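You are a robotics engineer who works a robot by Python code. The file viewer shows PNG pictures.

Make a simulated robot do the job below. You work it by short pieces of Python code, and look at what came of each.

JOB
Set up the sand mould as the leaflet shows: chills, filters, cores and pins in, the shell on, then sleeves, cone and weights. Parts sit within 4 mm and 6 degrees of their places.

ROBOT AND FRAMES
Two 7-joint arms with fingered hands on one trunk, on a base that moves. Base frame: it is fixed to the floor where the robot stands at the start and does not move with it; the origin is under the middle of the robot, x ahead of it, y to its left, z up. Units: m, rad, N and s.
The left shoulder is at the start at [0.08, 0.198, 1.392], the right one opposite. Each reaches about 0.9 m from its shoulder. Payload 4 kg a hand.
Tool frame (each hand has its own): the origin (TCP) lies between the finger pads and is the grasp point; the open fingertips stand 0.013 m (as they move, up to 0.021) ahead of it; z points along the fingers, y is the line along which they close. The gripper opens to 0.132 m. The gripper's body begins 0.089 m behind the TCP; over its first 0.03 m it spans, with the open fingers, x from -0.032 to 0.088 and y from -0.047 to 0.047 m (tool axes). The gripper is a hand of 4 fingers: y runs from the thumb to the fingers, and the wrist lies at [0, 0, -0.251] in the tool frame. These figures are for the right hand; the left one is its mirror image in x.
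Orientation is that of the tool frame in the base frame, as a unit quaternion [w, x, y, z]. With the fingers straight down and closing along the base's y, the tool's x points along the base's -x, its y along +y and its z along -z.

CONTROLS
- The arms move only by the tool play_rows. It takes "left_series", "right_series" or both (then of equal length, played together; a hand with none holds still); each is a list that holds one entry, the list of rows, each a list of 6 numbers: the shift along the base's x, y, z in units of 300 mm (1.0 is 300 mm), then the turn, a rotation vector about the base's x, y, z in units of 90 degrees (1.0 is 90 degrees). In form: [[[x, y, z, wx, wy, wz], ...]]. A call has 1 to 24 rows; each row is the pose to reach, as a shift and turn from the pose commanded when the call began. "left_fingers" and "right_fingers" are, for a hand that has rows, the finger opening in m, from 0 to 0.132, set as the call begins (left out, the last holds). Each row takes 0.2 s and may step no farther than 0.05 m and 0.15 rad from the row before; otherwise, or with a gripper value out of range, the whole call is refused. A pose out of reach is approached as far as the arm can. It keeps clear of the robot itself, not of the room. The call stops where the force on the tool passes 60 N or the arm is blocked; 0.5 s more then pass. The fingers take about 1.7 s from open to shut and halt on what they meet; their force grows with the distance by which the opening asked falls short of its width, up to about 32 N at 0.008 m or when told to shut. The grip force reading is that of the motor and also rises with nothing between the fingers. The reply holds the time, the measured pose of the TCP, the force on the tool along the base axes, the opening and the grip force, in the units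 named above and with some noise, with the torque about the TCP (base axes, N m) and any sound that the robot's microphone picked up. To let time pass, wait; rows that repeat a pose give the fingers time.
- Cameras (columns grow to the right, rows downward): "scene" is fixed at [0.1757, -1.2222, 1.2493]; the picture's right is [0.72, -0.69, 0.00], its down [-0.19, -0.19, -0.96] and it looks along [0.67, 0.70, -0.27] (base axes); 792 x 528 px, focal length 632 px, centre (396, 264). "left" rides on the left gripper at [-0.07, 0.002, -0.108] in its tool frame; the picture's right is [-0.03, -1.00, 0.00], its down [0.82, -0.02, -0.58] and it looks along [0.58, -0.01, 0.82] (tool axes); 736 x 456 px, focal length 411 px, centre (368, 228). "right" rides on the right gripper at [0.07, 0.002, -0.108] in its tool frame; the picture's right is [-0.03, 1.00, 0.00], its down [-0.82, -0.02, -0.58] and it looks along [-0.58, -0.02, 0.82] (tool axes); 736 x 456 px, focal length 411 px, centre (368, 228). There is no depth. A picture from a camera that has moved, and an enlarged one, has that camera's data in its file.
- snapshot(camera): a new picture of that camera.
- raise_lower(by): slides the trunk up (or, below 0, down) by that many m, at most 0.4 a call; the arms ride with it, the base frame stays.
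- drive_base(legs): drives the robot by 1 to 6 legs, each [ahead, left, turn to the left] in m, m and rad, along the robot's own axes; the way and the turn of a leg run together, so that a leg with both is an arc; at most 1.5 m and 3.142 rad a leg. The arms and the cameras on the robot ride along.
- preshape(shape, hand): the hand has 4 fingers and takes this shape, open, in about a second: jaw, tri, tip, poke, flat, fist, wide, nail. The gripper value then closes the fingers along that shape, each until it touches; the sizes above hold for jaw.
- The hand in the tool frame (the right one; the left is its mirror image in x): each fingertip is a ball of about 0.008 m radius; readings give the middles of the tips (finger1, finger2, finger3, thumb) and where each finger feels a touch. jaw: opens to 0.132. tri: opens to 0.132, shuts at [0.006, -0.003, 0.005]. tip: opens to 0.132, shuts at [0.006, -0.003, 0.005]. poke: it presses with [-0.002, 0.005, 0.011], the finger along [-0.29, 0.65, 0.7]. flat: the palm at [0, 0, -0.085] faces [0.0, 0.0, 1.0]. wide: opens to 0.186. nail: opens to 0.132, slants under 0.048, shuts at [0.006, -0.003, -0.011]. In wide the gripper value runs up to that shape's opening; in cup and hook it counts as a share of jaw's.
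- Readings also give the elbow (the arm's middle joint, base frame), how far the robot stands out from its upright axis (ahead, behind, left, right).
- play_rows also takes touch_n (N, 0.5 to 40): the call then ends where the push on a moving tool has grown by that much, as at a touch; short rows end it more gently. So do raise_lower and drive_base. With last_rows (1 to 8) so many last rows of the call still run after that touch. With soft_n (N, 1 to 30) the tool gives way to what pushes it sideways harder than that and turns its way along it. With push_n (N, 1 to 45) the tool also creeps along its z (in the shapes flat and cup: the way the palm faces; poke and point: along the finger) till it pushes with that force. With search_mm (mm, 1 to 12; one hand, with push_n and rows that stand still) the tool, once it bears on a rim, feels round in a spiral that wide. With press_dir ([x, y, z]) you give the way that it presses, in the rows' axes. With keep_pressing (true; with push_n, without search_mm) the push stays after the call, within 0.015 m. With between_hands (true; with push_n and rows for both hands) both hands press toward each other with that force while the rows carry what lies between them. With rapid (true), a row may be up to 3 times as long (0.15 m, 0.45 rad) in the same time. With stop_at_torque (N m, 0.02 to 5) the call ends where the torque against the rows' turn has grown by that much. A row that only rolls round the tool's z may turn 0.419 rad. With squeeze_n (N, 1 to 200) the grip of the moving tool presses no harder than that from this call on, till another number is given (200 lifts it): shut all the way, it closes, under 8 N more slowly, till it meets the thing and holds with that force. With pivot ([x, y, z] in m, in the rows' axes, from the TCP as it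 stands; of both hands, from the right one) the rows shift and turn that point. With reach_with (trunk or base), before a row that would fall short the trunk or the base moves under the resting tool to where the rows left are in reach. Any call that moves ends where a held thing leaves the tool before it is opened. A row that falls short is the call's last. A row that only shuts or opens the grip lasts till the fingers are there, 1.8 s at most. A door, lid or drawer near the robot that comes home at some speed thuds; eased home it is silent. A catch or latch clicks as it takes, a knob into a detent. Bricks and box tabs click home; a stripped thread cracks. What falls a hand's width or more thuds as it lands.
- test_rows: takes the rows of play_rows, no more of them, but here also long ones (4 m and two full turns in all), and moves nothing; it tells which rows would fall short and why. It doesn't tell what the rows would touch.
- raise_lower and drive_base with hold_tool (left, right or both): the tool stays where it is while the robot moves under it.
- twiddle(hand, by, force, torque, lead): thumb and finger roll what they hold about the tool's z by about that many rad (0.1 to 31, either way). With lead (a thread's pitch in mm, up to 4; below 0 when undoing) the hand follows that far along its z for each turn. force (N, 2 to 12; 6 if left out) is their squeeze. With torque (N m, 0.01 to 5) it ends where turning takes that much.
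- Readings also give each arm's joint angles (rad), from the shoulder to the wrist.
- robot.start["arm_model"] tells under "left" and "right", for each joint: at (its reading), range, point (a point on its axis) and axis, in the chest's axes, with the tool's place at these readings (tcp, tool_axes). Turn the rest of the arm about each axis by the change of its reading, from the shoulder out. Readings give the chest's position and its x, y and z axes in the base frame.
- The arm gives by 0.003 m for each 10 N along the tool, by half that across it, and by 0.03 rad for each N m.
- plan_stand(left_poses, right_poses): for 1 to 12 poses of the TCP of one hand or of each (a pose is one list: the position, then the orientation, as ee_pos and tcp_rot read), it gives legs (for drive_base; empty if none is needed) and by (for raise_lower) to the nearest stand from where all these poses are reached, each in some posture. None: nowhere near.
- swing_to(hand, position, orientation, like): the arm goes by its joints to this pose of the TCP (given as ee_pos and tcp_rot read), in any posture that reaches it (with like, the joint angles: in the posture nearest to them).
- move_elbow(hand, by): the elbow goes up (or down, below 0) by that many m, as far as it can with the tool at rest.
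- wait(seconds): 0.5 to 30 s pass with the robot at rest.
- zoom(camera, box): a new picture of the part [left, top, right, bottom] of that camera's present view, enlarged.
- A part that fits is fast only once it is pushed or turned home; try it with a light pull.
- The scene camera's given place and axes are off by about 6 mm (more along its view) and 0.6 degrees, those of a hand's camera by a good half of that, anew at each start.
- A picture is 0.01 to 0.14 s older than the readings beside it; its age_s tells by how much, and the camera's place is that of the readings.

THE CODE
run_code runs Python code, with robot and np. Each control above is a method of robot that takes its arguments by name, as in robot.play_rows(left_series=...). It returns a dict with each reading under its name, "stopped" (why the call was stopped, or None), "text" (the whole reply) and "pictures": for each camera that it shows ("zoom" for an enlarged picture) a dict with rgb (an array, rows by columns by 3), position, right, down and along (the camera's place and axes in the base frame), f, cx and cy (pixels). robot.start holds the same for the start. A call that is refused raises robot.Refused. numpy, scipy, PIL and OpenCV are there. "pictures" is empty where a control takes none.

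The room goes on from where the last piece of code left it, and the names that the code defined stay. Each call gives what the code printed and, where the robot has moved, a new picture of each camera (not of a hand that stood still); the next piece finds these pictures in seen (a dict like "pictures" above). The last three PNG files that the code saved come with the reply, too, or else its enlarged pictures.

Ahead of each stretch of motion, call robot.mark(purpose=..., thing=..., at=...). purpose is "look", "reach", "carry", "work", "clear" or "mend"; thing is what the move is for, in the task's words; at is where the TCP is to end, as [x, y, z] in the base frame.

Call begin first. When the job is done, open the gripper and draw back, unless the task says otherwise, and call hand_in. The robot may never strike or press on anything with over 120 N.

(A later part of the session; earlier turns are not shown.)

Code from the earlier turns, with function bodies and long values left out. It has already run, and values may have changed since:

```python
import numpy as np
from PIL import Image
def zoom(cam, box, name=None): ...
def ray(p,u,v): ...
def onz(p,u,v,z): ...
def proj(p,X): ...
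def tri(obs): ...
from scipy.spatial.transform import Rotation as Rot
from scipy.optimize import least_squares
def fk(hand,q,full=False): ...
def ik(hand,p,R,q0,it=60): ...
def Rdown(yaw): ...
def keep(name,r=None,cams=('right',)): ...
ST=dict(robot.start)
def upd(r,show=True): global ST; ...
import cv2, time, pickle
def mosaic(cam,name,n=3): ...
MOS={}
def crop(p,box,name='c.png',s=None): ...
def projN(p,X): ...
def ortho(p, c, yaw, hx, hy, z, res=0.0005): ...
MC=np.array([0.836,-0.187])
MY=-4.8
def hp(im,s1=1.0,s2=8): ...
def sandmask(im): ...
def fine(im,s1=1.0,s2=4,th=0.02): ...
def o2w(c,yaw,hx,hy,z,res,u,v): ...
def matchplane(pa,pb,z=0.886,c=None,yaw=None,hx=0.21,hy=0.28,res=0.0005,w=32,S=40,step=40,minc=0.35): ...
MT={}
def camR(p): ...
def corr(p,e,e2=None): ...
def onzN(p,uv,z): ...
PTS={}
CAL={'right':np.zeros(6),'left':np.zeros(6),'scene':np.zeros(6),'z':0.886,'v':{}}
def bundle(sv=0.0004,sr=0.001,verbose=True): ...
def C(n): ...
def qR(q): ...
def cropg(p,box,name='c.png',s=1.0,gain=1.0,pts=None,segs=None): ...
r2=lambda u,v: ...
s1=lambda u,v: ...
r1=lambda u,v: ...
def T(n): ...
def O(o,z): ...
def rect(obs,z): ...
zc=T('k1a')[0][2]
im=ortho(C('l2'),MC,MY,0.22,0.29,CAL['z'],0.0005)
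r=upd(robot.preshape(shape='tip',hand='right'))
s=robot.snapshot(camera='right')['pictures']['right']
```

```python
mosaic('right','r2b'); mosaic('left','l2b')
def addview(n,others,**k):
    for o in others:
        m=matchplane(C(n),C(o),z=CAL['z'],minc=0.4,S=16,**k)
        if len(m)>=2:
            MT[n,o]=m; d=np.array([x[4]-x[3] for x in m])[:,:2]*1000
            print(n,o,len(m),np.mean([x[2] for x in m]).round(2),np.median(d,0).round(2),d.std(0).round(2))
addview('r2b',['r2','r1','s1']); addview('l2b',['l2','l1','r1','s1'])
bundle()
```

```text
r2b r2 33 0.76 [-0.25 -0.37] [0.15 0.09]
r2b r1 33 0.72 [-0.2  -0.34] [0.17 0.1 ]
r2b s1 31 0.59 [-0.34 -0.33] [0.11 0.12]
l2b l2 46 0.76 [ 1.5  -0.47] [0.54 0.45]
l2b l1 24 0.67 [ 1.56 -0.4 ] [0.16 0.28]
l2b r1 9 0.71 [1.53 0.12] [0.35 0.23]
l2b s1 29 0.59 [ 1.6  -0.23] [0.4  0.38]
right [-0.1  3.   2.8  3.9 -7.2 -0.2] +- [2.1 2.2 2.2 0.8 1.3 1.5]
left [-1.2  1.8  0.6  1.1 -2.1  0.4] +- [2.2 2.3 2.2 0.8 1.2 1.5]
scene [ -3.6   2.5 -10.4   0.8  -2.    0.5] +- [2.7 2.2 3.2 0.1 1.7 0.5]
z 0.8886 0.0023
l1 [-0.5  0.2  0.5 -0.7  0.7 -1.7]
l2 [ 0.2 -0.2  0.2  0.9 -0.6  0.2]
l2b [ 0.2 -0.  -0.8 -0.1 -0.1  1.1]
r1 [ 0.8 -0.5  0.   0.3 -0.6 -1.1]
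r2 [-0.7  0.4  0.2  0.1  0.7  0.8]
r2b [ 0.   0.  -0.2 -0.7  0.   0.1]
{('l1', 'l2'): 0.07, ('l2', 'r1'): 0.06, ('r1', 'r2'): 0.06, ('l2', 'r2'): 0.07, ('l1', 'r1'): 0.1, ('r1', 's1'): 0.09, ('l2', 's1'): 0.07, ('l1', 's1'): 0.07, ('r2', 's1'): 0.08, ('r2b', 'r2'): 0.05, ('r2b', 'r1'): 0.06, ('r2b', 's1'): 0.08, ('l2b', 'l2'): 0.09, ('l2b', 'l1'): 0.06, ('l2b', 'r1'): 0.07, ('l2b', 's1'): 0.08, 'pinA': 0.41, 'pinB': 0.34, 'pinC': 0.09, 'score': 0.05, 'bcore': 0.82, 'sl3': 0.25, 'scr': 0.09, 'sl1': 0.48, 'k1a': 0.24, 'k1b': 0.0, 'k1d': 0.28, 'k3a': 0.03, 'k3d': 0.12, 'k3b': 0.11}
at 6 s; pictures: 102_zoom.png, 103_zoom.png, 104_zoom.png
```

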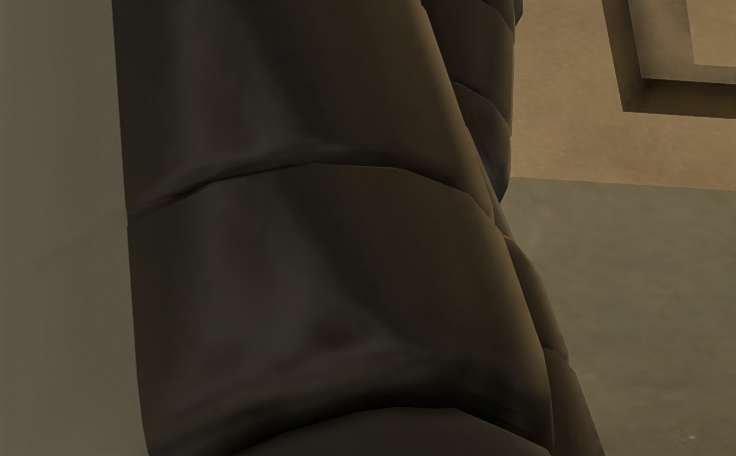

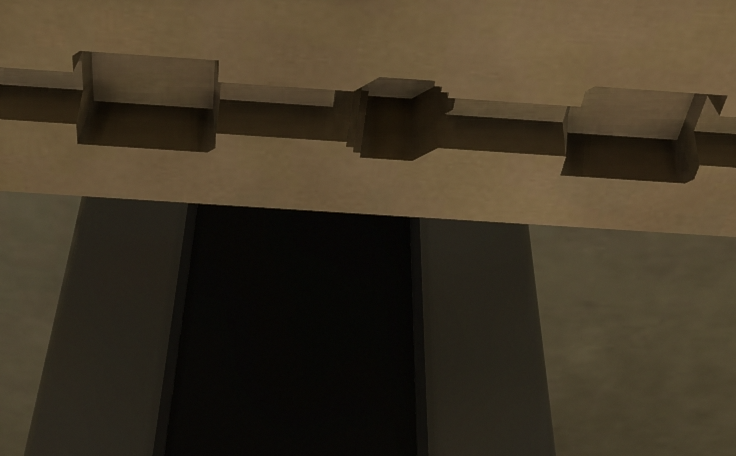

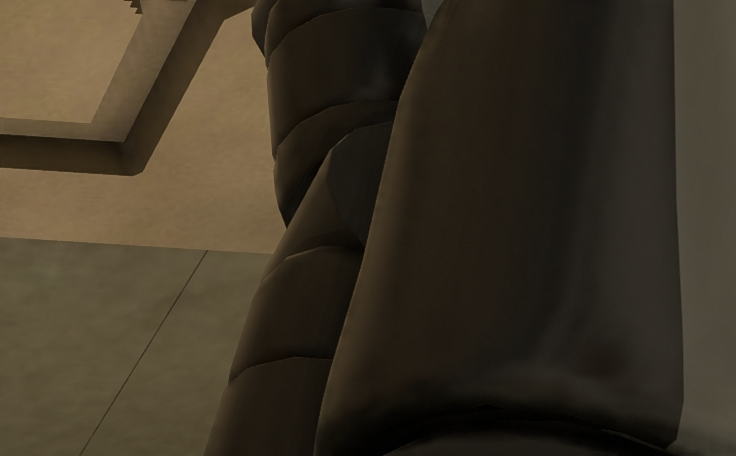

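```python
def blank(): Image.new('RGB',(8,8)).save('z.png')
def Rm(R): 
    U,_,Vt=np.linalg.svd(R); return U@Vt
def meas(h): return np.array(ST[h+'_ee_pos'],float), qR(ST[h+'_tcp_rot'])
EST={h:meas(h) for h in ('left','right')}
def yawof(R): return np.degrees(np.arctan2(-R[0,1],R[1,1]))
def curve(P,rad=0.04):
    P=[np.array(p,float) for p in P]; out=[P[0]]
    for i in range(1,len(P)-1):
        a=P[i-1]-P[i]; b=P[i+1]-P[i]; la=np.linalg.norm(a); lb=np.linalg.norm(b)
        r=rad[i-1] if hasattr(rad,'__len__') else rad
        ra=min(r,la*(0.5 if i>1 else 0.9)); rb=min(r,lb*(0.5 if i<len(P)-2 else 0.9))
        A=P[i]+a/la*ra; B=P[i]+b/lb*rb
        for t in np.linspace(0,1,15): out.append((1-t)**2*A+2*t*(1-t)*P[i]+t*t*B)
    out.append(P[-1]); out=np.array(out)
    s=np.r_[0,np.cumsum(np.linalg.norm(np.diff(out,axis=0),axis=1))]
    return out,s
def ease(n,k=2.0):
    t=(np.arange(n)+0.5); v=np.minimum(1,np.minimum(t+0.3,n-t+0.1)/k); return np.cumsum(v)/v.sum()
def mkrows(h,wps,R1=None,rad=0.04,vmax=0.046,n=None,turn=(0,1),rv=None,start=None,k=2.0):
    p0,R0_=start or EST[h]
    pts,s=curve([p0]+list(wps),rad)
    if rv is None: rv=np.zeros(3) if R1 is None else Rot.from_matrix(R1@R0_.T).as_rotvec()
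    for m in ([n] if n else range(1,80)):
        f=ease(m,k); P=np.stack([np.interp(f*s[-1],s,pts[:,i]) for i in range(3)],1)-p0
        g=np.clip((f-turn[0])/(turn[1]-turn[0]),0,1); W=g[:,None]*rv
        dp=np.linalg.norm(np.diff(np.vstack([np.zeros(3),P]),axis=0),axis=1).max()
        dw=np.linalg.norm(np.diff(np.vstack([np.zeros(3),W]),axis=0),axis=1).max()
        if dp<=vmax and dw<=0.147: break
    return np.hstack([P/0.3,W/(np.pi/2)])
def brief(r,hs=('right',)):
    print('t',r.get('t'),'stopped:',r.get('stopped'))
    for h in hs:
        R=qR(r[h+'_tcp_rot'])
        print(h,np.array(r[h+'_ee_pos']),'yaw %.1f'%yawof(R),'zax',R[:,2].round(3),'F',r[h+'_force'],'T',r[h+'_ft_torque'],'w',r[h+'_gripper_width'],'gf',r[h+'_finger_force'])
    std={'stopped','text','t','pictures','trunk travel left (down, up)','robot x, y, heading','stands out','chest position','chest axes'}|{a+b for a in ('left_','right_') for b in ('ee_pos','tcp_rot','force','ft_torque','gripper_width','finger_force','shape','fingertips','joint angles','elbow')}
    ex={k:v for k,v in r.items() if k not in std}
    if ex: print(ex)
def play(rows,show=True,**kw):
    args={h+'_series':[np.round(v,6).tolist()] for h,v in rows.items()}
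    r=robot.play_rows(**args,**kw); upd(r,False)
    for h,v in rows.items():
        pm,Rm_=meas(h); p0,R0_=EST[h]; v=np.array(v)
        pp=p0+v[-1,:3]*0.3; Rp=Rot.from_rotvec(v[-1,3:]*np.pi/2).as_matrix()@R0_
        if r.get('stopped') or np.linalg.norm(pp-pm)>0.003 or any(k in kw for k in ('push_n','soft_n','pivot')): EST[h]=(pm,Rm_)
        else: EST[h]=(0.5*(pp+pm),Rot.from_rotvec(0.5*Rot.from_matrix(Rm_@Rp.T).as_rotvec()).as_matrix()@Rp)
    if show: brief(r,tuple(rows))
    return r
def test(rows,**kw):
    r=robot.test_rows(**{h+'_series':[np.round(v,6).tolist()] for h,v in rows.items()},**kw); print(r['text'])
K={1:(np.array([0.7166,-0.555]),10.3),2:(np.array([0.7881,-0.6516]),-53.6),3:(np.array([0.8746,-0.6767]),67.0),4:(np.array([0.8832,-0.5843]),-67.2)}
OFF=np.array([0.006,-0.003,0.005])
R1=Rdown(10.3); pt=np.r_[K[1][0],0.945]-R1@OFF
rl=mkrows('left',[[0.86,0.27,1.04]],Rdown(0))
rr=mkrows('right',[pt+[0,0,0.04],pt],R1,n=len(rl))
print(len(rl)); test({'left':rl,'right':rr})
```

```text
12
every row is in reach
left fingertips at the last pose, as now bent (base frame): [[0.878, 0.345, 1.035], [0.842, 0.345, 1.035], [0.841, 0.197, 1.035], [0.877, 0.197, 1.035]]
right fingertips at the last pose, as now bent (base frame): [[0.69, -0.481, 0.945], [0.725, -0.474, 0.945], [0.752, -0.62, 0.945], [0.716, -0.626, 0.945]]
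at 6 s; pictures: scene
```

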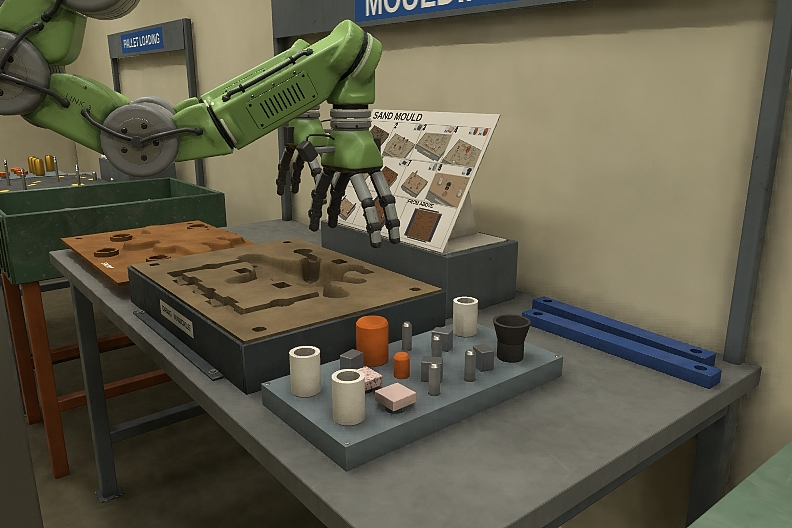

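```python
robot.mark(purpose='reach',thing='first chill',at=[0.722,-0.551,0.95])
r=play({'left':rl,'right':rr},right_fingers=0.036)
print(r['right_fingertips'])
p=zoom('scene',[270,190,450,400],'c.png')
```

```text
t 9.2 stopped: None
left [0.8608 0.2697 1.0384] yaw -0.1 zax [-0.002  0.    -1.   ] F [-0.7, 0.1, 0.4] T [0.0, 0.0, -0.02] w 0.1322 gf 0.1
right [ 0.7219 -0.5508  0.9501] yaw 10.2 zax [ 0.004  0.    -1.   ] F [-0.5, -0.1, 0.5] T [0.01, 0.01, 0.0] w 0.0364 gf 0.1
{"left joints allow a turn about the tool's z of": [0.0, -6.283], "right joints allow a turn about the tool's z of": [3.665, -0.349]}
[[0.0177, 0.026, 0.0053], [-0.0171, 0.0263, 0.0042], [-0.0176, -0.0259, 0.0059], [0.0184, -0.0261, 0.0052]]
at 9 s; pictures: scene, right, left, c.png
```

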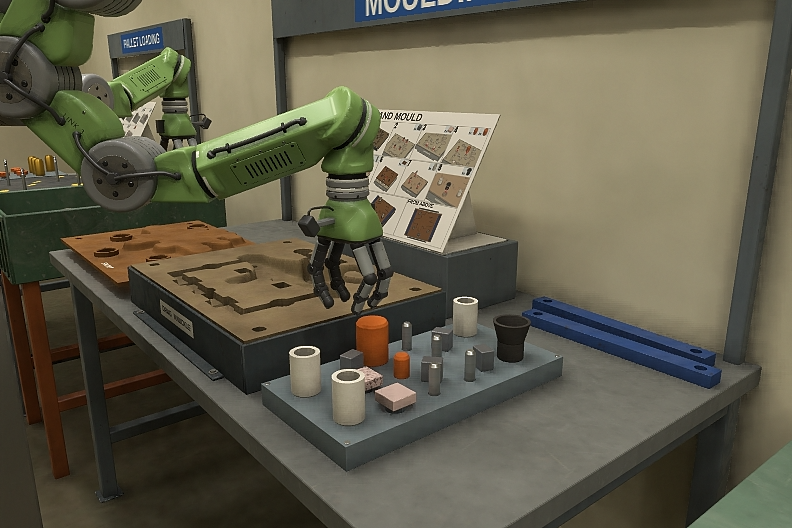

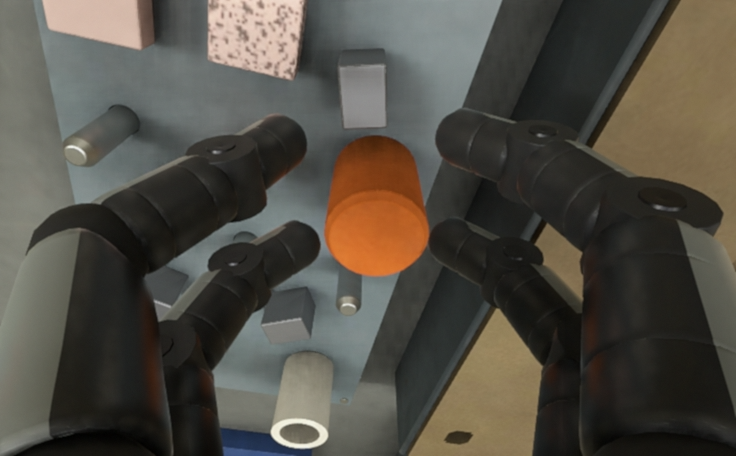

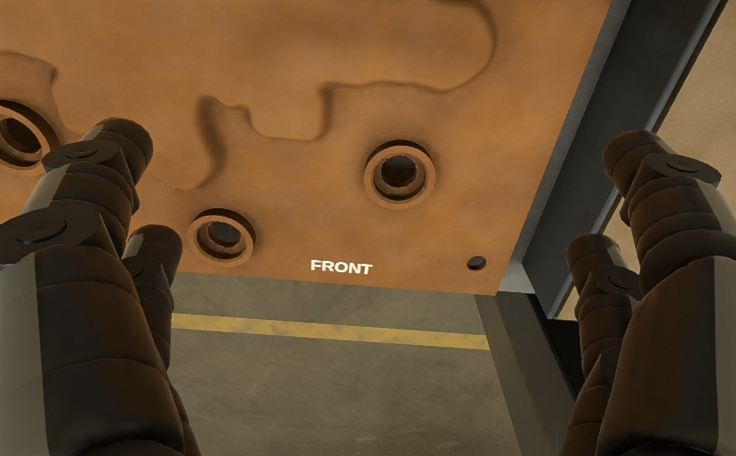

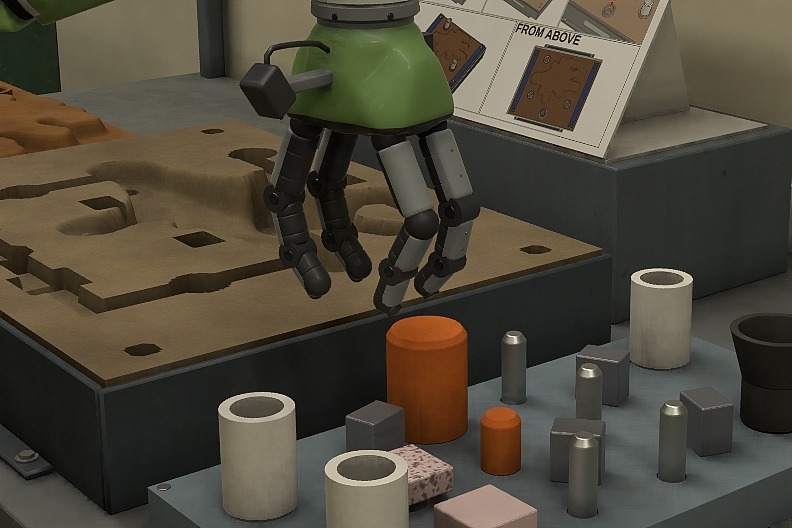

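```python
print(ST['right_joint angles'],ST['left_joint angles'],ST['chest position'])
mosaic('right','r3'); mosaic('left','l3')
cropg(MOS['r3'],[100,0,1500,900],'c.png',1.0,1.2);
```

```text
[0.742, -0.625, 1.168, 1.367, 2.197, 2.452, -0.305] [0.52, -0.288, 1.599, 0.595, 2.196, 2.452, -3.03] [0.4088, -0.134, 1.3952]
at 9 s; pictures: c.png
```

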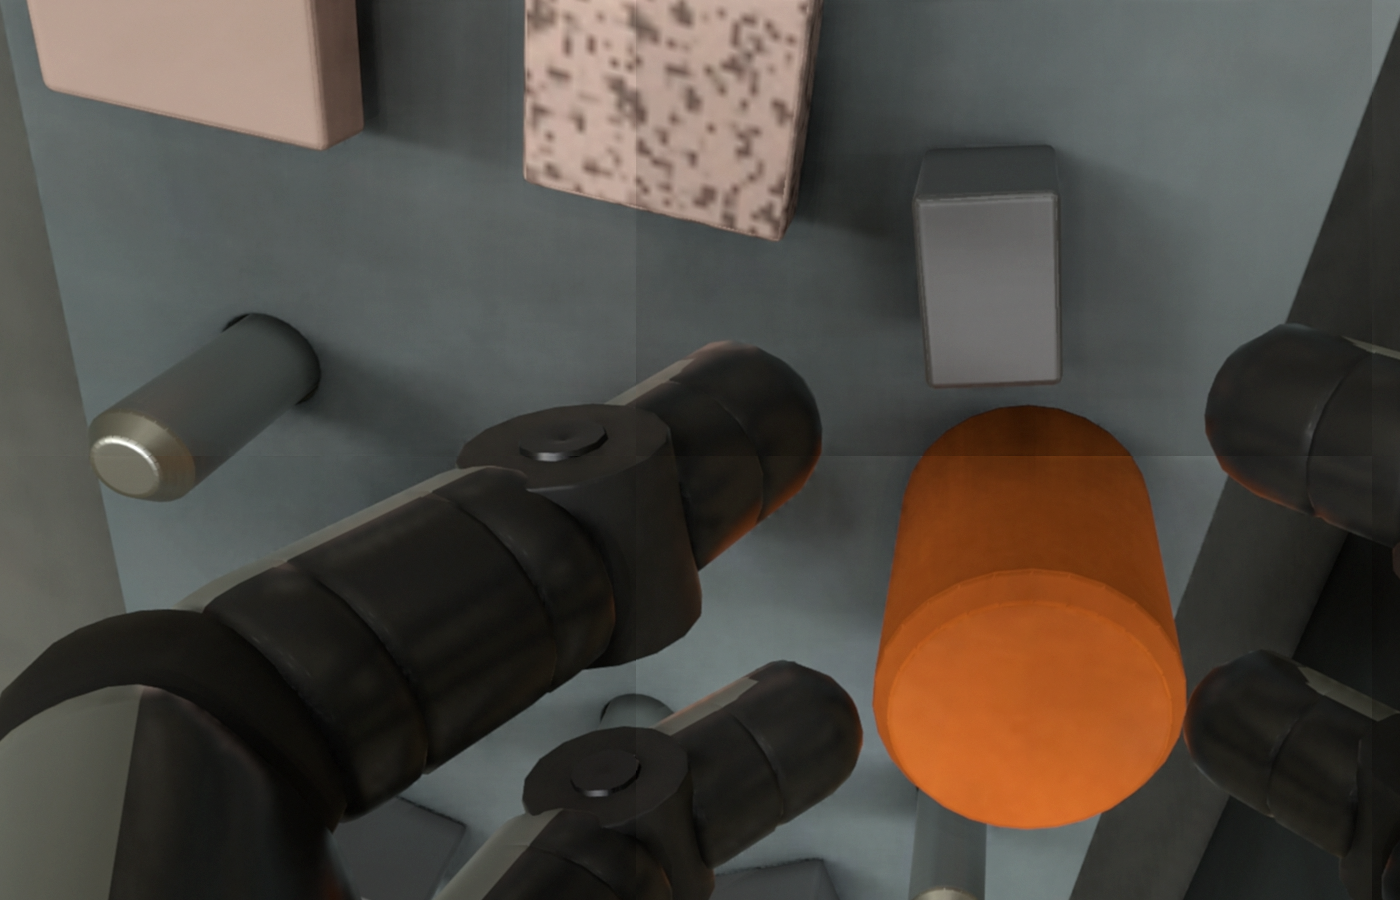

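```python
r3=lambda u,v:('r3',100+u,v)
PTS['k1a'].append(r3(915,197)); PTS['k1b'].append(r3(1059,192)); PTS['k1d'].append(r3(929,388))
PTS['pinC'].append(r3(127,461)); PTS['bcore'].append(r3(1030,714))
PTS['f1a']=[r3(783,241),r1(207,548)]
PTS['f2a']=[r3(324,151),s1(643,518)]; PTS['f2b']=[r3(47,88),s1(748,576)]
bundle()
for n in ('k1a','k1b','k1d','pinC','bcore','f1a','f2a','f2b'): print(n,*T(n))
zc=T('k1a')[0][2]
print(rect([r3(915,197),r3(1059,192),r3(1061,384),r3(929,388)],zc))
zf=T('f2a')[0][2]
print('filter',O(r3(783,241),zf),O(r3(524,180),zf),O(r1(30,421),zf),O(r1(187,413),zf))
print('tray z',tri([(C('r3'),*r3(363,131)[1:]),(C('s1'),*s1(643,570)[1:])]))
p,R=EST['right']
for nm,cam in (('raw',MOS['r3']),('cal',corr(MOS['r3'],CAL['right']))):
    print(nm,[ (projN(cam,p+R@np.array(t))-[100,0]).round(0) for t in [[0.018,-0.0262,0.005],[0.018,0.0262,0.005],[-0.018,-0.0262,0.005],[-0.018,0.0262,0.005]]])
print(R.T@(MOS['r3']['position']-p))
```

```text
right [ 0.   6.   4.7  3.8 -7.1 -0.3] +- [1.8 2.3 2.3 0.8 1.3 1.5]
left [-1.4 -1.4 -1.8  1.1 -2.   0.2] +- [1.9 2.3 2.4 0.8 1.2 1.5]
scene [-0.2  2.  -9.8  0.8 -2.2  0.4] +- [2.6 2.4 3.  0.1 1.7 0.5]
z 0.8883 0.0025
l1 [-0.7  0.2  0.4 -0.6  0.8 -1.7]
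l2 [ 0.3 -0.2  0.2  0.9 -0.6  0.2]
l2b [ 0.3 -0.  -0.8 -0.1 -0.2  1.1]
r1 [ 0.5 -0.7 -0.1  0.2 -0.4 -1.1]
r2 [-0.6  0.1  0.1 -0.2  0.8  0.8]
r2b [ 0.1 -0.2 -0.3 -1.1  0.1  0. ]
r3 [-0.   0.9  0.2  0.8 -0.1  0.1]
{('l1', 'l2'): 0.07, ('l2', 'r1'): 0.05, ('r1', 'r2'): 0.06, ('l2', 'r2'): 0.07, ('l1', 'r1'): 0.1, ('r1', 's1'): 0.09, ('l2', 's1'): 0.07, ('l1', 's1'): 0.07, ('r2', 's1'): 0.07, ('r2b', 'r2'): 0.05, ('r2b', 'r1'): 0.06, ('r2b', 's1'): 0.08, ('l2b', 'l2'): 0.09, ('l2b', 'l1'): 0.05, ('l2b', 'r1'): 0.07, ('l2b', 's1'): 0.08, 'pinA': 0.41, 'pinB': 0.34, 'pinC': 0.26, 'score': 0.03, 'bcore': 0.79, 'sl3': 0.25, 'scr': 0.08, 'sl1': 0.49, 'k1a': 0.3, 'k1b': 0.13, 'k1d': 0.28, 'k3a': 0.03, 'k3d': 0.11, 'k3b': 0.11, 'f1a': 0.28, 'f2a': 0.25, 'f2b': 0.28}
k1a [ 0.708  -0.5682  0.8685] [0.0003, 0.0004, 0.0003]
k1b [ 0.7038 -0.5477  0.8686] [0.0001, 0.0001, 0.0002]
k1d [ 0.7364 -0.5627  0.8686] [0.0004, 0.0002, 0.0002]
pinC [ 0.7617 -0.6841  0.883 ] [0.0001, 0.0003, 0.0003]
bcore [ 0.7735 -0.5405  0.9033] [0.0006, 0.0011, 0.0008, 0.0005]
f1a [ 0.7194 -0.5885  0.86  ] [0.0003, 0.0003]
f2a [ 0.7165 -0.6573  0.86  ] [0.0002, 0.0002]
f2b [ 0.7137 -0.6963  0.8598] [0.0003, 0.0003]
(array([ 0.7203, -0.5552,  0.8685]), array([0.0211, 0.0294, 0.0212, 0.0294]), array([-79.4,  10.7, -79.5,  10.5]))
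filter [ 0.7196 -0.5883  0.86  ] [ 0.7165 -0.6278  0.86  ] [ 0.6765 -0.6241  0.86  ] [ 0.6753 -0.5815  0.86  ]
tray z (array([ 0.7165, -0.6574,  0.846 ]), [0.0003, 0.0003])
raw [array([751., 463.]), array([1281.,  451.]), array([796., 748.]), array([1248.,  739.])]
cal [array([750., 396.]), array([1301.,  383.]), array([798., 701.]), array([1266.,  692.])]
[ 0.0703  0.0005 -0.1073]
at 9 s; pictures: none, as the robot has not moved
```

```python
NM={'right':dict(position=np.array([0.07,0.002,-0.108]),right=np.array([-0.0250,0.9997,0.0]),down=np.array([-0.8160,-0.0204,-0.5777]),along=np.array([-0.5775,-0.0144,0.8163]),f=410.6*3,cx=368*3,cy=228*3),
    'left':dict(position=np.array([-0.07,0.002,-0.108]),right=np.array([-0.0250,-0.9997,0.0]),down=np.array([0.8160,-0.0204,-0.5777]),along=np.array([0.5775,-0.0144,0.8163]),f=410.6*3,cx=368*3,cy=228*3)}
def fitball(p,c,r0,a0,a1):
    g=cv2.GaussianBlur(p['rgb'].astype(np.float32),(0,0),1.0)
    c=np.array(c,float)
    for it in range(3):
        pts=[]
        for a in np.radians(np.linspace(a0,a1,40)):
            rr=np.arange(r0-12,r0+12,0.25); u=(c[0]+rr*np.cos(a)-0.5).astype(np.float32); v=(c[1]+rr*np.sin(a)-0.5).astype(np.float32)
            pr=cv2.remap(g,u[None],v[None],cv2.INTER_LINEAR)[0].sum(1); k=np.argmax(np.gradient(pr)); pts.append(c+rr[k]*np.array([np.cos(a),np.sin(a)]))
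        pts=np.array(pts); D=np.c_[(pts-[p['cx'],p['cy']])/p['f'],np.ones(len(pts))]; D/=np.linalg.norm(D,axis=1)[:,None]
        def f(x):
            d=np.array([(x[0]-p['cx'])/p['f'],(x[1]-p['cy'])/p['f'],1]); d/=np.linalg.norm(d); return np.arccos(D@d)*p['f']-x[2]
        s=least_squares(f,[*c,r0],loss='soft_l1'); c=s.x[:2]; r0=s.x[2]
    return c,r0,np.abs(s.fun).mean()
B=[fitball(MOS['r3'],(835,428),86,-100,50),fitball(MOS['r3'],(1391,411),86,130,270),fitball(MOS['r3'],(893,730),69,-100,50),fitball(MOS['r3'],(1354,720),69,150,270)]
for b in B: print(b)
FT=[('right',np.array(t),b[0]) for t,b in zip([[0.018,-0.0261,0.005],[0.018,0.0261,0.005],[-0.018,-0.0261,0.005],[-0.018,0.0261,0.005]],B)]
SWAY={'l1','r1','l2','r2'}
def bundle(sv=0.0003,sr=0.0005,verbose=True):
    names=sorted({k for ab in MT for k in ab if MT[ab]}|{o[0] for v in PTS.values() for o in v})
    hv=[n for n in names if MOS[n]['cam']!='scene']
    cams=['right','left','scene']
    D={ab:(np.array([x[0] for x in m]),np.array([x[1] for x in m])) for ab,m in MT.items() if m}
    def unpack(x):
        E={c:x[6*i:6*i+6] for i,c in enumerate(cams)}; z=x[18]
        V={n:x[19+6*i:25+6*i] for i,n in enumerate(hv)}
        P={n:corr({k:v for k,v in MOS[n].items()},E[MOS[n]['cam']],V.get(n)) for n in names}
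        return E,z,V,P
    def res(x,det=False):
        E,z,V,P=unpack(x); out=[];dd={}
        for (a,b),(ua,ub) in D.items():
            d=(onzN(P[a],ua,z)-onzN(P[b],ub,z))[:,:2]; dd[a,b]=d
            out.append((d/0.0002).ravel()*min(1,(20/len(d))**0.5))
        for n,obs in PTS.items():
            rs=[ray(P[v],u,w) for v,u,w in obs]; Ms=[np.eye(3)-np.outer(d,d) for o,d in rs]
            X=np.linalg.solve(sum(Ms),sum(M@o for M,(o,d) in zip(Ms,rs)))
            d=np.array([M@(X-o) for M,(o,d) in zip(Ms,rs)]); dd[n]=d; out.append(d.ravel()/0.0004)
        for i,(h,t,uv) in enumerate(FT):
            o,d=ray(corr(NM[h],E[h]),*uv); e=(t-o)-d*(d@(t-o)); dd['ft%d'%i]=e[None]; out.append(e/0.0007)
        if det: return dd
        for c in cams:
            s=(0.006,0.0105) if c=='scene' else (0.003,0.005)
            out.append(E[c][:3]/s[0]); out.append(E[c][3:]/s[1])
        for n in hv:
            k=4 if n in SWAY else 1
            out.append(V[n][:3]/sv/k); out.append(V[n][3:]/sr/k)
        return np.concatenate(out)
    x0=np.r_[CAL['right'],CAL['left'],CAL['scene'],CAL['z'],np.concatenate([CAL['v'].get(n,np.zeros(6)) for n in hv])]
    s=least_squares(res,x0,x_scale=0.001,loss='soft_l1',f_scale=2.0,ftol=1e-5)
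    E,z,V,P=unpack(s.x); CAL.update(E); CAL['z']=z; CAL['v'].update(V)
    sd=np.sqrt(np.diag(np.linalg.inv(s.jac.T@s.jac)))
    if verbose:
        for i,c in enumerate(cams): print(c,(E[c]*1000).round(1),'+-',(sd[6*i:6*i+6]*1000).round(1))
        print('z',round(z,4),round(sd[18],4))
        for n in hv: print(n,(V[n]*1000).round(1))
        print({k:e for k,d in res(s.x,True).items() if (e:=round(float(np.sqrt((d**2).sum(1).mean())*1000),2))>0.3})
bundle()
for n in ('k1a','k1b','k1d','pinC','bcore','f1a'): print(n,*T(n))
zc=T('k1a')[0][2]
print(rect([r3(915,197),r3(1059,192),r3(1061,384),r3(929,388)],zc))
def tcp_from(p,h='right'):
    Rn=camR(NM[h]); R=camR(p)@Rn.T; return np.array(p['position'])-R@NM[h]['position'],R
p,R=tcp_from(MOS['r3']); print(p,yawof(R),R[:,2],EST['right'][0]); blank()
```

```text
(array([841.4689, 430.2838]), np.float64(76.37510548891606), np.float64(0.7220038955253486))
(array([1390.4176,  413.9974]), np.float64(79.69647397724758), np.float64(0.7992062999327054))
(array([888.2523, 735.9727]), np.float64(71.67975488386753), np.float64(0.9336164782446058))
(array([1352.8239,  725.1058]), np.float64(66.56960116866773), np.float64(2.138770464842833))
right [-0.7  2.2  5.5  3.1 -6.8 -2. ] +- [0.4 0.4 1.3 0.9 1.7 2. ]
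left [-1.3 -1.2  2.2  1.1 -0.3 -1.9] +- [1.4 1.5 1.1 0.6 1.5 2. ]
scene [  0.5   5.3 -12.6   0.8  -3.9  -0.1] +- [2.3 1.1 3.  0.1 2.3 0.6]
z 0.8854 0.0013
l1 [-1.5  0.2  1.1 -0.8  0.5 -2.5]
l2 [ 0.1 -0.1  0.9  1.1 -0.6 -0.7]
l2b [ 0.1  0.  -0.1 -0.  -0.   0.2]
r1 [ 0.3 -1.5  0.1  1.4 -0.1 -0.9]
r2 [-0.6 -0.2  0.5  0.3  0.9  0.8]
r2b [ 0.1 -0.5 -0.1 -0.5  0.  -0.1]
r3 [-0.   0.9  0.1  0.3 -0.   0.1]
{'pinA': 0.43, 'pinB': 0.37, 'bcore': 0.86, 'sl1': 0.51, 'k1a': 0.34, 'k1d': 0.36, 'f2b': 0.31, 'ft1': 0.35, 'ft2': 0.57, 'ft3': 0.38}
k1a [ 0.7057 -0.5694  0.8656] [0.0004, 0.0004, 0.0003]
k1b [ 0.7015 -0.5489  0.8657] [0.0001, 0.0, 0.0001]
k1d [ 0.7341 -0.5639  0.8657] [0.0004, 0.0003, 0.0003]
pinC [ 0.7596 -0.6854  0.8801] [0.0001, 0.0003, 0.0003]
bcore [ 0.7712 -0.5415  0.9004] [0.0006, 0.0011, 0.0009, 0.0007]
f1a [ 0.7173 -0.5898  0.8567] [0.0002, 0.0002]
(array([ 0.7179, -0.5565,  0.8656]), array([0.0211, 0.0294, 0.0212, 0.0294]), array([-79.3,  10.7, -79.3,  10.6]))
[ 0.7222 -0.5527  0.9495] 10.198634192509344 [ 0.0048 -0.0017 -1.    ] [ 0.7219 -0.5509  0.95  ]
at 9 s; pictures: z.png
```

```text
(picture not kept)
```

```python
def go(h,wps,R1=None,w=None,show=True,rad=0.04,vmax=0.046,turn=(0,1),n=None,k=2.0,rv=None,**kw):
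    rows=mkrows(h,wps,R1,rad=rad,vmax=vmax,turn=turn,n=n,k=k,rv=rv)
    assert len(rows)<=24,len(rows)
    if w is not None: kw[h+'_fingers']=w
    return play({h:rows},show=show,**kw)
def grip(h,w,n=1,**kw):
    r=play({h:np.zeros((n,6))},**{h+'_fingers':w},**kw); print(r[h+'_fingertips']); return r
robot.mark(purpose='reach',thing='first chill',at=[0.718,-0.5557,0.8655])
r=go('right',[[0.718,-0.5557,0.92],[0.718,-0.5557,0.8655]],Rdown(10.6),w=0.028,vmax=0.025,rad=0.015)
print(r['right_fingertips'])
p=zoom('right',[230,80,510,290],'c.png')
p=zoom('scene',[300,300,420,400],'d.png')
```

```text
t 10.9 stopped: None
right [ 0.7162 -0.5544  0.8665] yaw 10.6 zax [-0.     0.002 -1.   ] F [0.1, 1.1, 0.4] T [0.0, 0.0, 0.0] w 0.027 gf 0.0
{"right joints allow a turn about the tool's z of": [3.142, -2.443]}
[[0.0177, 0.0221, 0.0063], [-0.0183, 0.0222, 0.0061], [-0.0188, -0.0216, 0.0047], [0.0185, -0.022, 0.0053]]
at 11 s; pictures: scene, right, c.png, d.png
```

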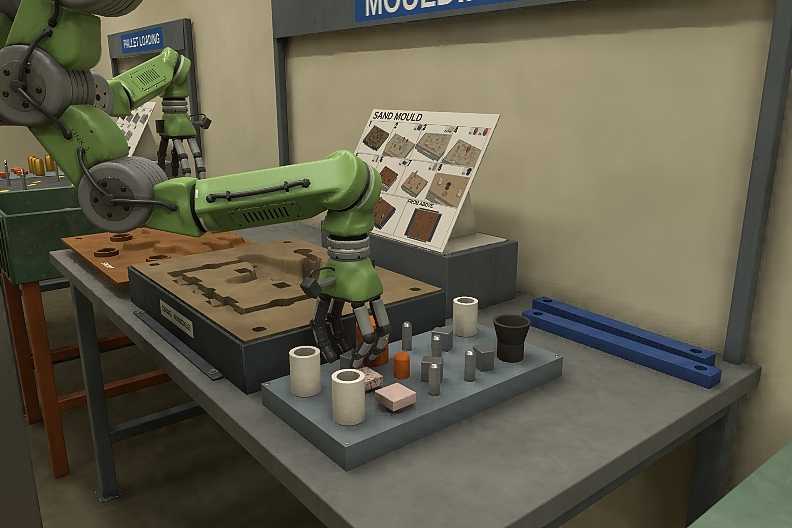

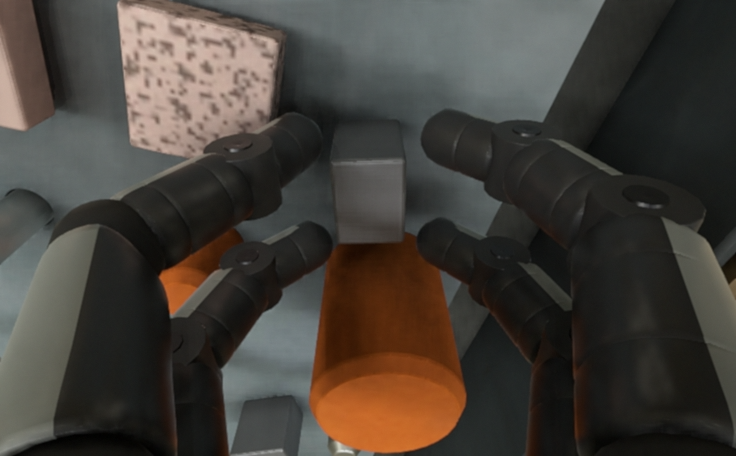

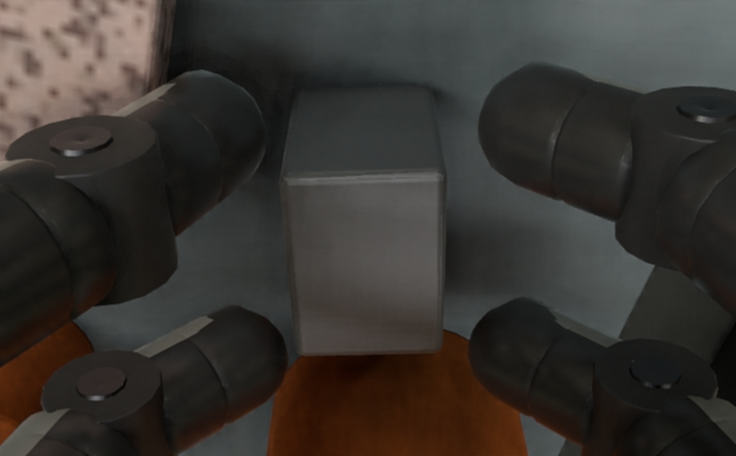

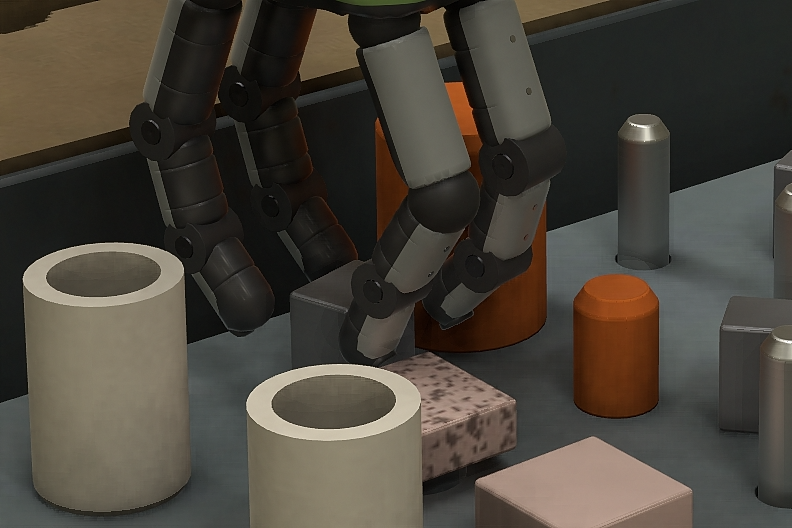

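```python
def toolcam(p,h='right'):
    q=corr(NM[h],CAL[h]); q.update(f=p['f'],cx=p['cx'],cy=p['cy'],rgb=p['rgb']); return q
p=zoom('right',[230,80,510,290]); tc=toolcam(p)
uv=np.array([[281,174],[446,169],[442,353],[298,355]])
for z in (-0.002,0,0.002):
    P=onzN(tc,uv,z); print(z,P.mean(0),np.linalg.norm(P-np.roll(P,-1,0),axis=1))
print(tcp_from(p)[0],EST['right'][0]); blank()
```

```text
-0.002 [ 0.0015 -0.0008 -0.002 ] [0.0208 0.029  0.0208 0.0287]
0 [ 0.0002 -0.0009 -0.    ] [0.0212 0.0296 0.0212 0.0293]
0.002 [-0.001  -0.0009  0.002 ] [0.0216 0.0301 0.0216 0.0298]
[ 0.7168 -0.5547  0.865 ] [ 0.7171 -0.5551  0.866 ]
at 11 s; pictures: z.png
```

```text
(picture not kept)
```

```python
r=grip('right',0.0,squeeze_n=14)
print(r['text'])
p=zoom('right',[230,80,510,290],'c.png')
```

```text
t 12.2 stopped: None
right [ 0.7161 -0.5546  0.866 ] yaw 10.6 zax [-0.     0.002 -1.   ] F [0.3, 0.3, 0.8] T [0.05, 0.01, 0.02] w 0.0118 gf 9.9
{'left_mean force': [0.01, -0.15, 0.1], 'right_mean force': [0.11, 0.12, 0.18], 'right_touch': [[0.0145, 0.0017, 0.0025], [-0.0143, 0.0026, 0.0018], [-0.0141, -0.0043, 0.0026], [0.0158, -0.0073, 0.004]], "right joints allow a turn about the tool's z of": [3.142, -2.443]}
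[[0.0181, 0.0074, 0.0019], [-0.0179, 0.0076, 0.0021], [-0.0181, -0.0089, 0.0031], [0.0193, -0.0092, 0.0033]]
t: 12.2
left_ee_pos: [0.8611, 0.2694, 1.0385]
left_tcp_rot: [-0.002, 0.001, 1.0, 0.0]
left_force: [-0.3, -0.3, -0.4]
left_mean force: [0.01, -0.15, 0.1]
left_ft_torque: [0.01, 0.04, 0.01]
left_gripper_width: 0.1322
left_finger_force: 0.1
left_shape: jaw
left_fingertips: [[-0.0172, 0.0737, 0.0043], [0.0177, 0.0746, 0.0046], [0.0183, -0.0739, 0.0052], [-0.018, -0.0738, 0.0045]]
left_joint angles: [0.52, -0.293, 1.625, 0.562, 2.215, 2.428, -3.012]
left_elbow: [0.598, 0.1242, 1.231]
right_ee_pos: [0.7161, -0.5546, 0.866]
right_tcp_rot: [0.0, -0.092, 0.996, 0.001]
right_force: [0.3, 0.3, 0.8]
right_mean force: [0.11, 0.12, 0.18]
right_ft_torque: [0.05, 0.01, 0.02]
right_gripper_width: 0.0118
right_finger_force: 9.9
right_shape: tip
right_fingertips: [[0.0181, 0.0074, 0.0019], [-0.0179, 0.0076, 0.0021], [-0.0181, -0.0089, 0.0031], [0.0193, -0.0092, 0.0033]]
right_touch: [[0.0145, 0.0017, 0.0025], [-0.0143, 0.0026, 0.0018], [-0.0141, -0.0043, 0.0026], [0.0158, -0.0073, 0.004]]
right_joint angles: [0.759, -0.51, 0.88, 1.358, 2.403, 2.142, -0.126]
right_elbow: [0.4958, -0.3418, 1.1036]
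right joints allow a turn about the tool's z of: [3.142, -2.443]
trunk travel left (down, up): [-0.801, 0.039]
robot x, y, heading: [0.409, -0.1337, -0.007]
stands out: [0.544, 0.275, 0.491, 0.478]
chest position: [0.409, -0.1343, 1.3953]
chest axes: [[1.0, -0.0093, -0.0015], [0.0093, 1.0, 0.0], [0.0015, -0.0001, 1.0]]
at 12 s; pictures: scene, right, c.png
```

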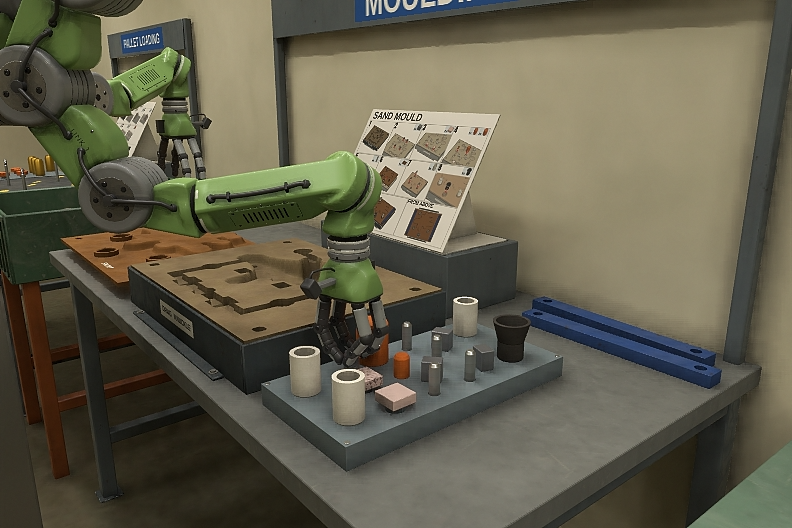

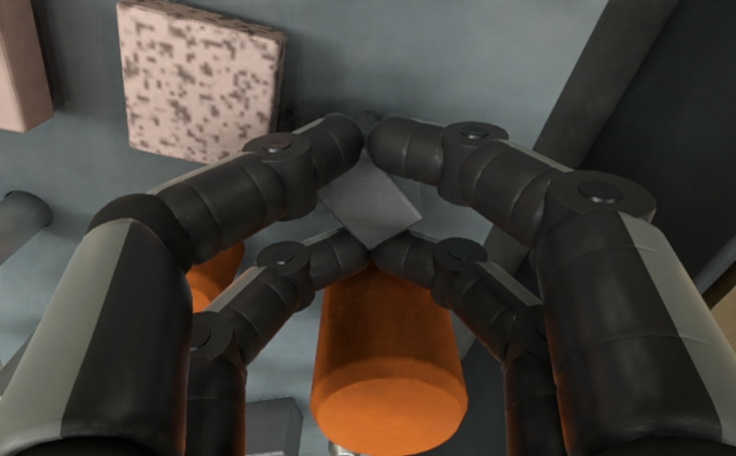

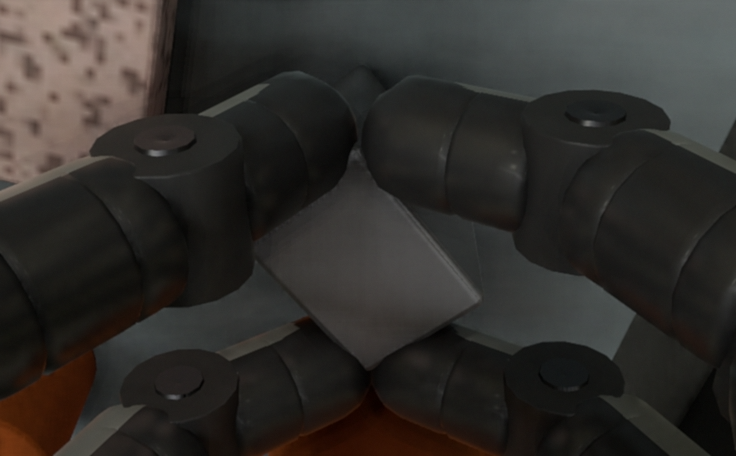

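```python
tc=toolcam(p)
uv=np.array([[358,150],[483,298],[370,373],[254,255]])
for z in (-0.002,0,0.002):
    P=onzN(tc,uv,z); print(z,P.mean(0),np.linalg.norm(P-np.roll(P,-1,0),axis=1))
P=onzN(tc,uv,0.0); pw,Rw=EST['right']; W=P@Rw.T+pw
e=np.roll(W,-1,0)-W; print(W.mean(0),np.degrees(np.arctan2(e[:,1],e[:,0])))
zoom('scene',[300,300,420,400],'d.png');
```

```text
-0.002 [ 0.0007 -0.0008 -0.002 ] [0.0279 0.0205 0.0254 0.0207]
0 [-0.0006 -0.0008  0.    ] [0.0284 0.0209 0.0259 0.0211]
0.002 [-0.0018 -0.0009  0.002 ] [0.029  0.0213 0.0264 0.0215]
[ 0.7173 -0.5555  0.866 ] [  47.0478  -40.4987 -133.0874  146.3596]
at 12 s; pictures: d.png
```

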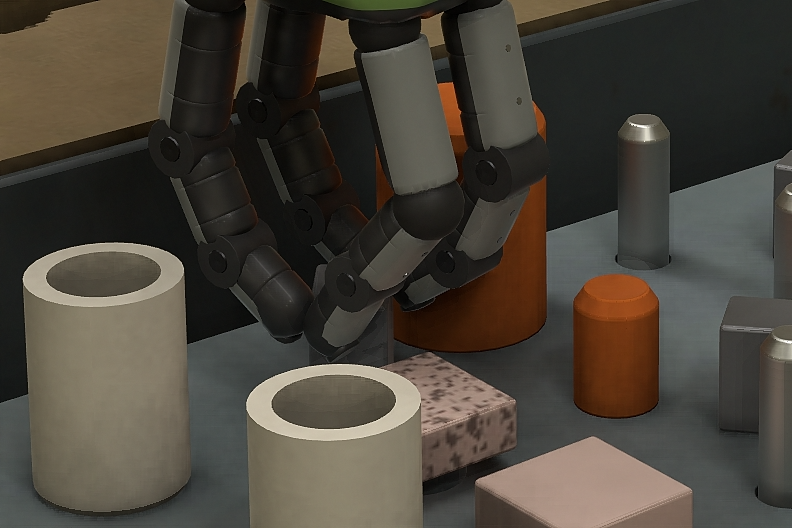

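```python
robot.mark(purpose='carry',thing='first chill',at=[0.717,-0.555,0.88])
p0=EST['right'][0]
r=go('right',[p0+[0,0,0.014]],vmax=0.007)
print(r['right_fingertips'])
p=zoom('right',[230,80,510,290],'c.png')
zoom('scene',[300,300,420,400],'d.png');
```

```text
t 13.3 stopped: None
right [ 0.7167 -0.5539  0.8813] yaw 10.6 zax [ 0.002  0.    -1.   ] F [0.3, 0.8, -1.4] T [-0.02, 0.04, -0.01] w 0.0099 gf 14.1
{'right_touch': [[0.0156, 0.0009, 0.0019], [-0.0141, 0.0037, 0.0032], [-0.0156, -0.0027, 0.0032], [0.0166, -0.007, 0.0037]], "right joints allow a turn about the tool's z of": [3.316, -1.92]}
[[0.0187, 0.0059, 0.0015], [-0.0178, 0.0066, 0.0025], [-0.0176, -0.0082, 0.0035], [0.0193, -0.0092, 0.0033]]
at 13 s; pictures: scene, right, c.png, d.png
```

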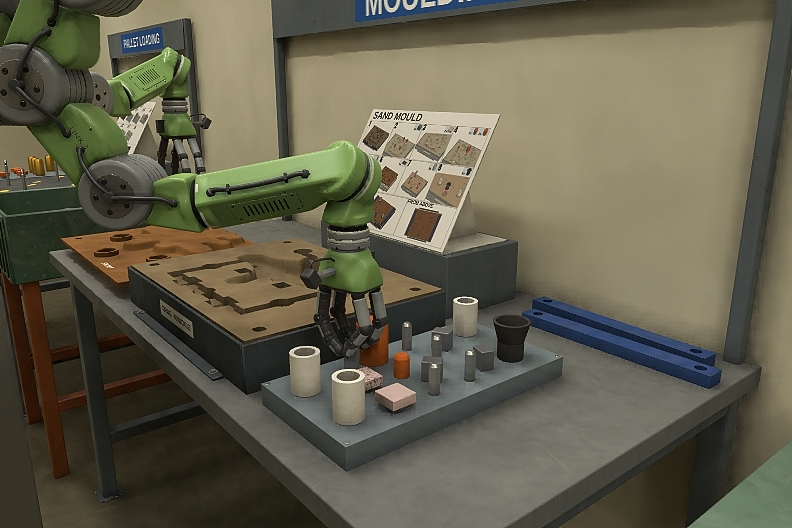

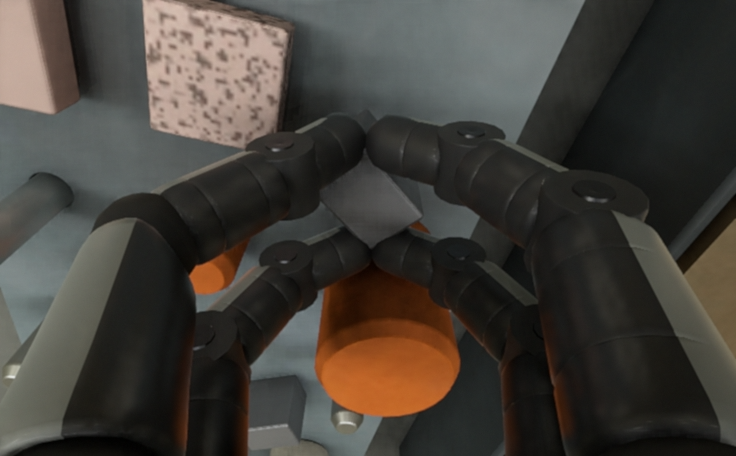

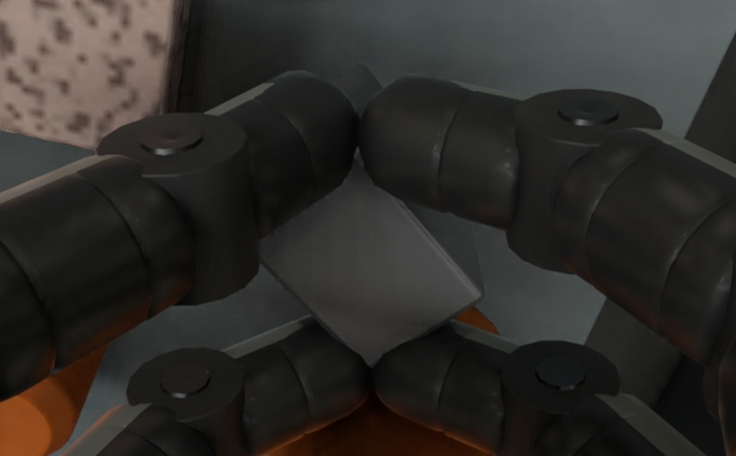

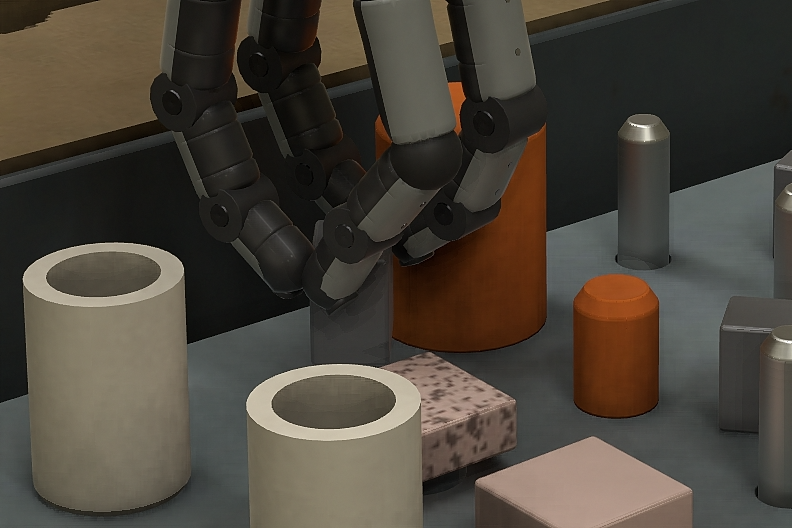

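```python
def edge_fit(g,axis,pos,lo,hi,win=8):
    # edge near row (axis 0) or column (axis 1) 'pos', averaged over lo..hi
    pr=g[int(pos)-win:int(pos)+win+1,int(lo):int(hi)].mean(1) if axis==0 else g[int(lo):int(hi),int(pos)-win:int(pos)+win+1].mean(0)
    d=np.abs(np.diff(pr)); k=np.argmax(d); a=max(k-2,0); w=d[a:k+3]
    return int(pos)-win+1+(np.arange(a,a+len(w))*w).sum()/w.sum()
def mouldframe():
    res=0.0004; g=ortho(C('s1'),MF[0],MF[1],0.22,0.29,CAL['z'],res).astype(float); g=g[...,0]-0.5*g[...,2]
    e=lambda ax,m,a,b: edge_fit(g,ax,((0.22 if ax==0 else 0.29)-m)/res,((0.29 if ax==0 else 0.22)-b)/res,((0.29 if ax==0 else 0.22)-a)/res,10)*res
    f1,f2=0.22-e(0,0.2,0.15,0.25),0.22-e(0,0.2,-0.25,-0.15); n1,n2=0.22-e(0,-0.2,0.15,0.25),0.22-e(0,-0.2,-0.25,-0.15)
    l1,l2=0.29-e(1,0.27,0.13,0.18),0.29-e(1,0.27,-0.18,-0.13); r1_,r2_=0.29-e(1,-0.27,0.13,0.18),0.29-e(1,-0.27,-0.18,-0.13)
    print(np.array([f1,f2,n1,n2,l1,l2,r1_,r2_]))
    return np.array([(f1+f2+n1+n2)/4,(l1+l2+r1_+r2_)/4]), np.degrees(-((f1-f2)+(n1-n2))/0.8)
def R2(yaw): a=np.radians(yaw); return np.array([[np.cos(a),-np.sin(a)],[np.sin(a),np.cos(a)]])
MF=[MC+R2(-4.8)@np.array([-0.0108,-0.005])+[0.001,-0.0015],-4.8]
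for i in range(2):
    d,dy=mouldframe(); MF=[MF[0]+R2(MF[1])@d,MF[1]+dy]; print(MF)
def mview(p,x,y,h=0.03,res=0.0002,z=None,gain=1.5,hy=None):
    c=MF[0]+R2(MF[1])@np.array([x,y])
    return np.clip(ortho(p,c,MF[1],h,hy or h,CAL['z'] if z is None else z,res)*gain,0,255).astype(np.uint8)
PK={'c1':(-0.021,-0.060),'c2':(-0.034,0.077),'c3':(0.158,0.012),'c4':(0.156,-0.085),'f1':(-0.15,-0.08),'f2':(-0.15,0.08)}
rows=[np.hstack([mview(C(v),*PK[k],res=0.00025) for k in PK]) for v in ('s1','l2b','r1')]
Image.fromarray(np.vstack(rows)).save('c.png')
```

```text
[ 0.1996  0.2004 -0.201  -0.2002  0.2712  0.2712 -0.2691 -0.2697]
[array([ 0.8256, -0.1917]), np.float64(-4.678777500325724)]
[ 0.2004  0.2003 -0.2003 -0.2003  0.27    0.2704 -0.2703 -0.2703]
[array([ 0.8256, -0.1917]), np.float64(-4.680623583617124)]
at 13 s; pictures: c.png
```

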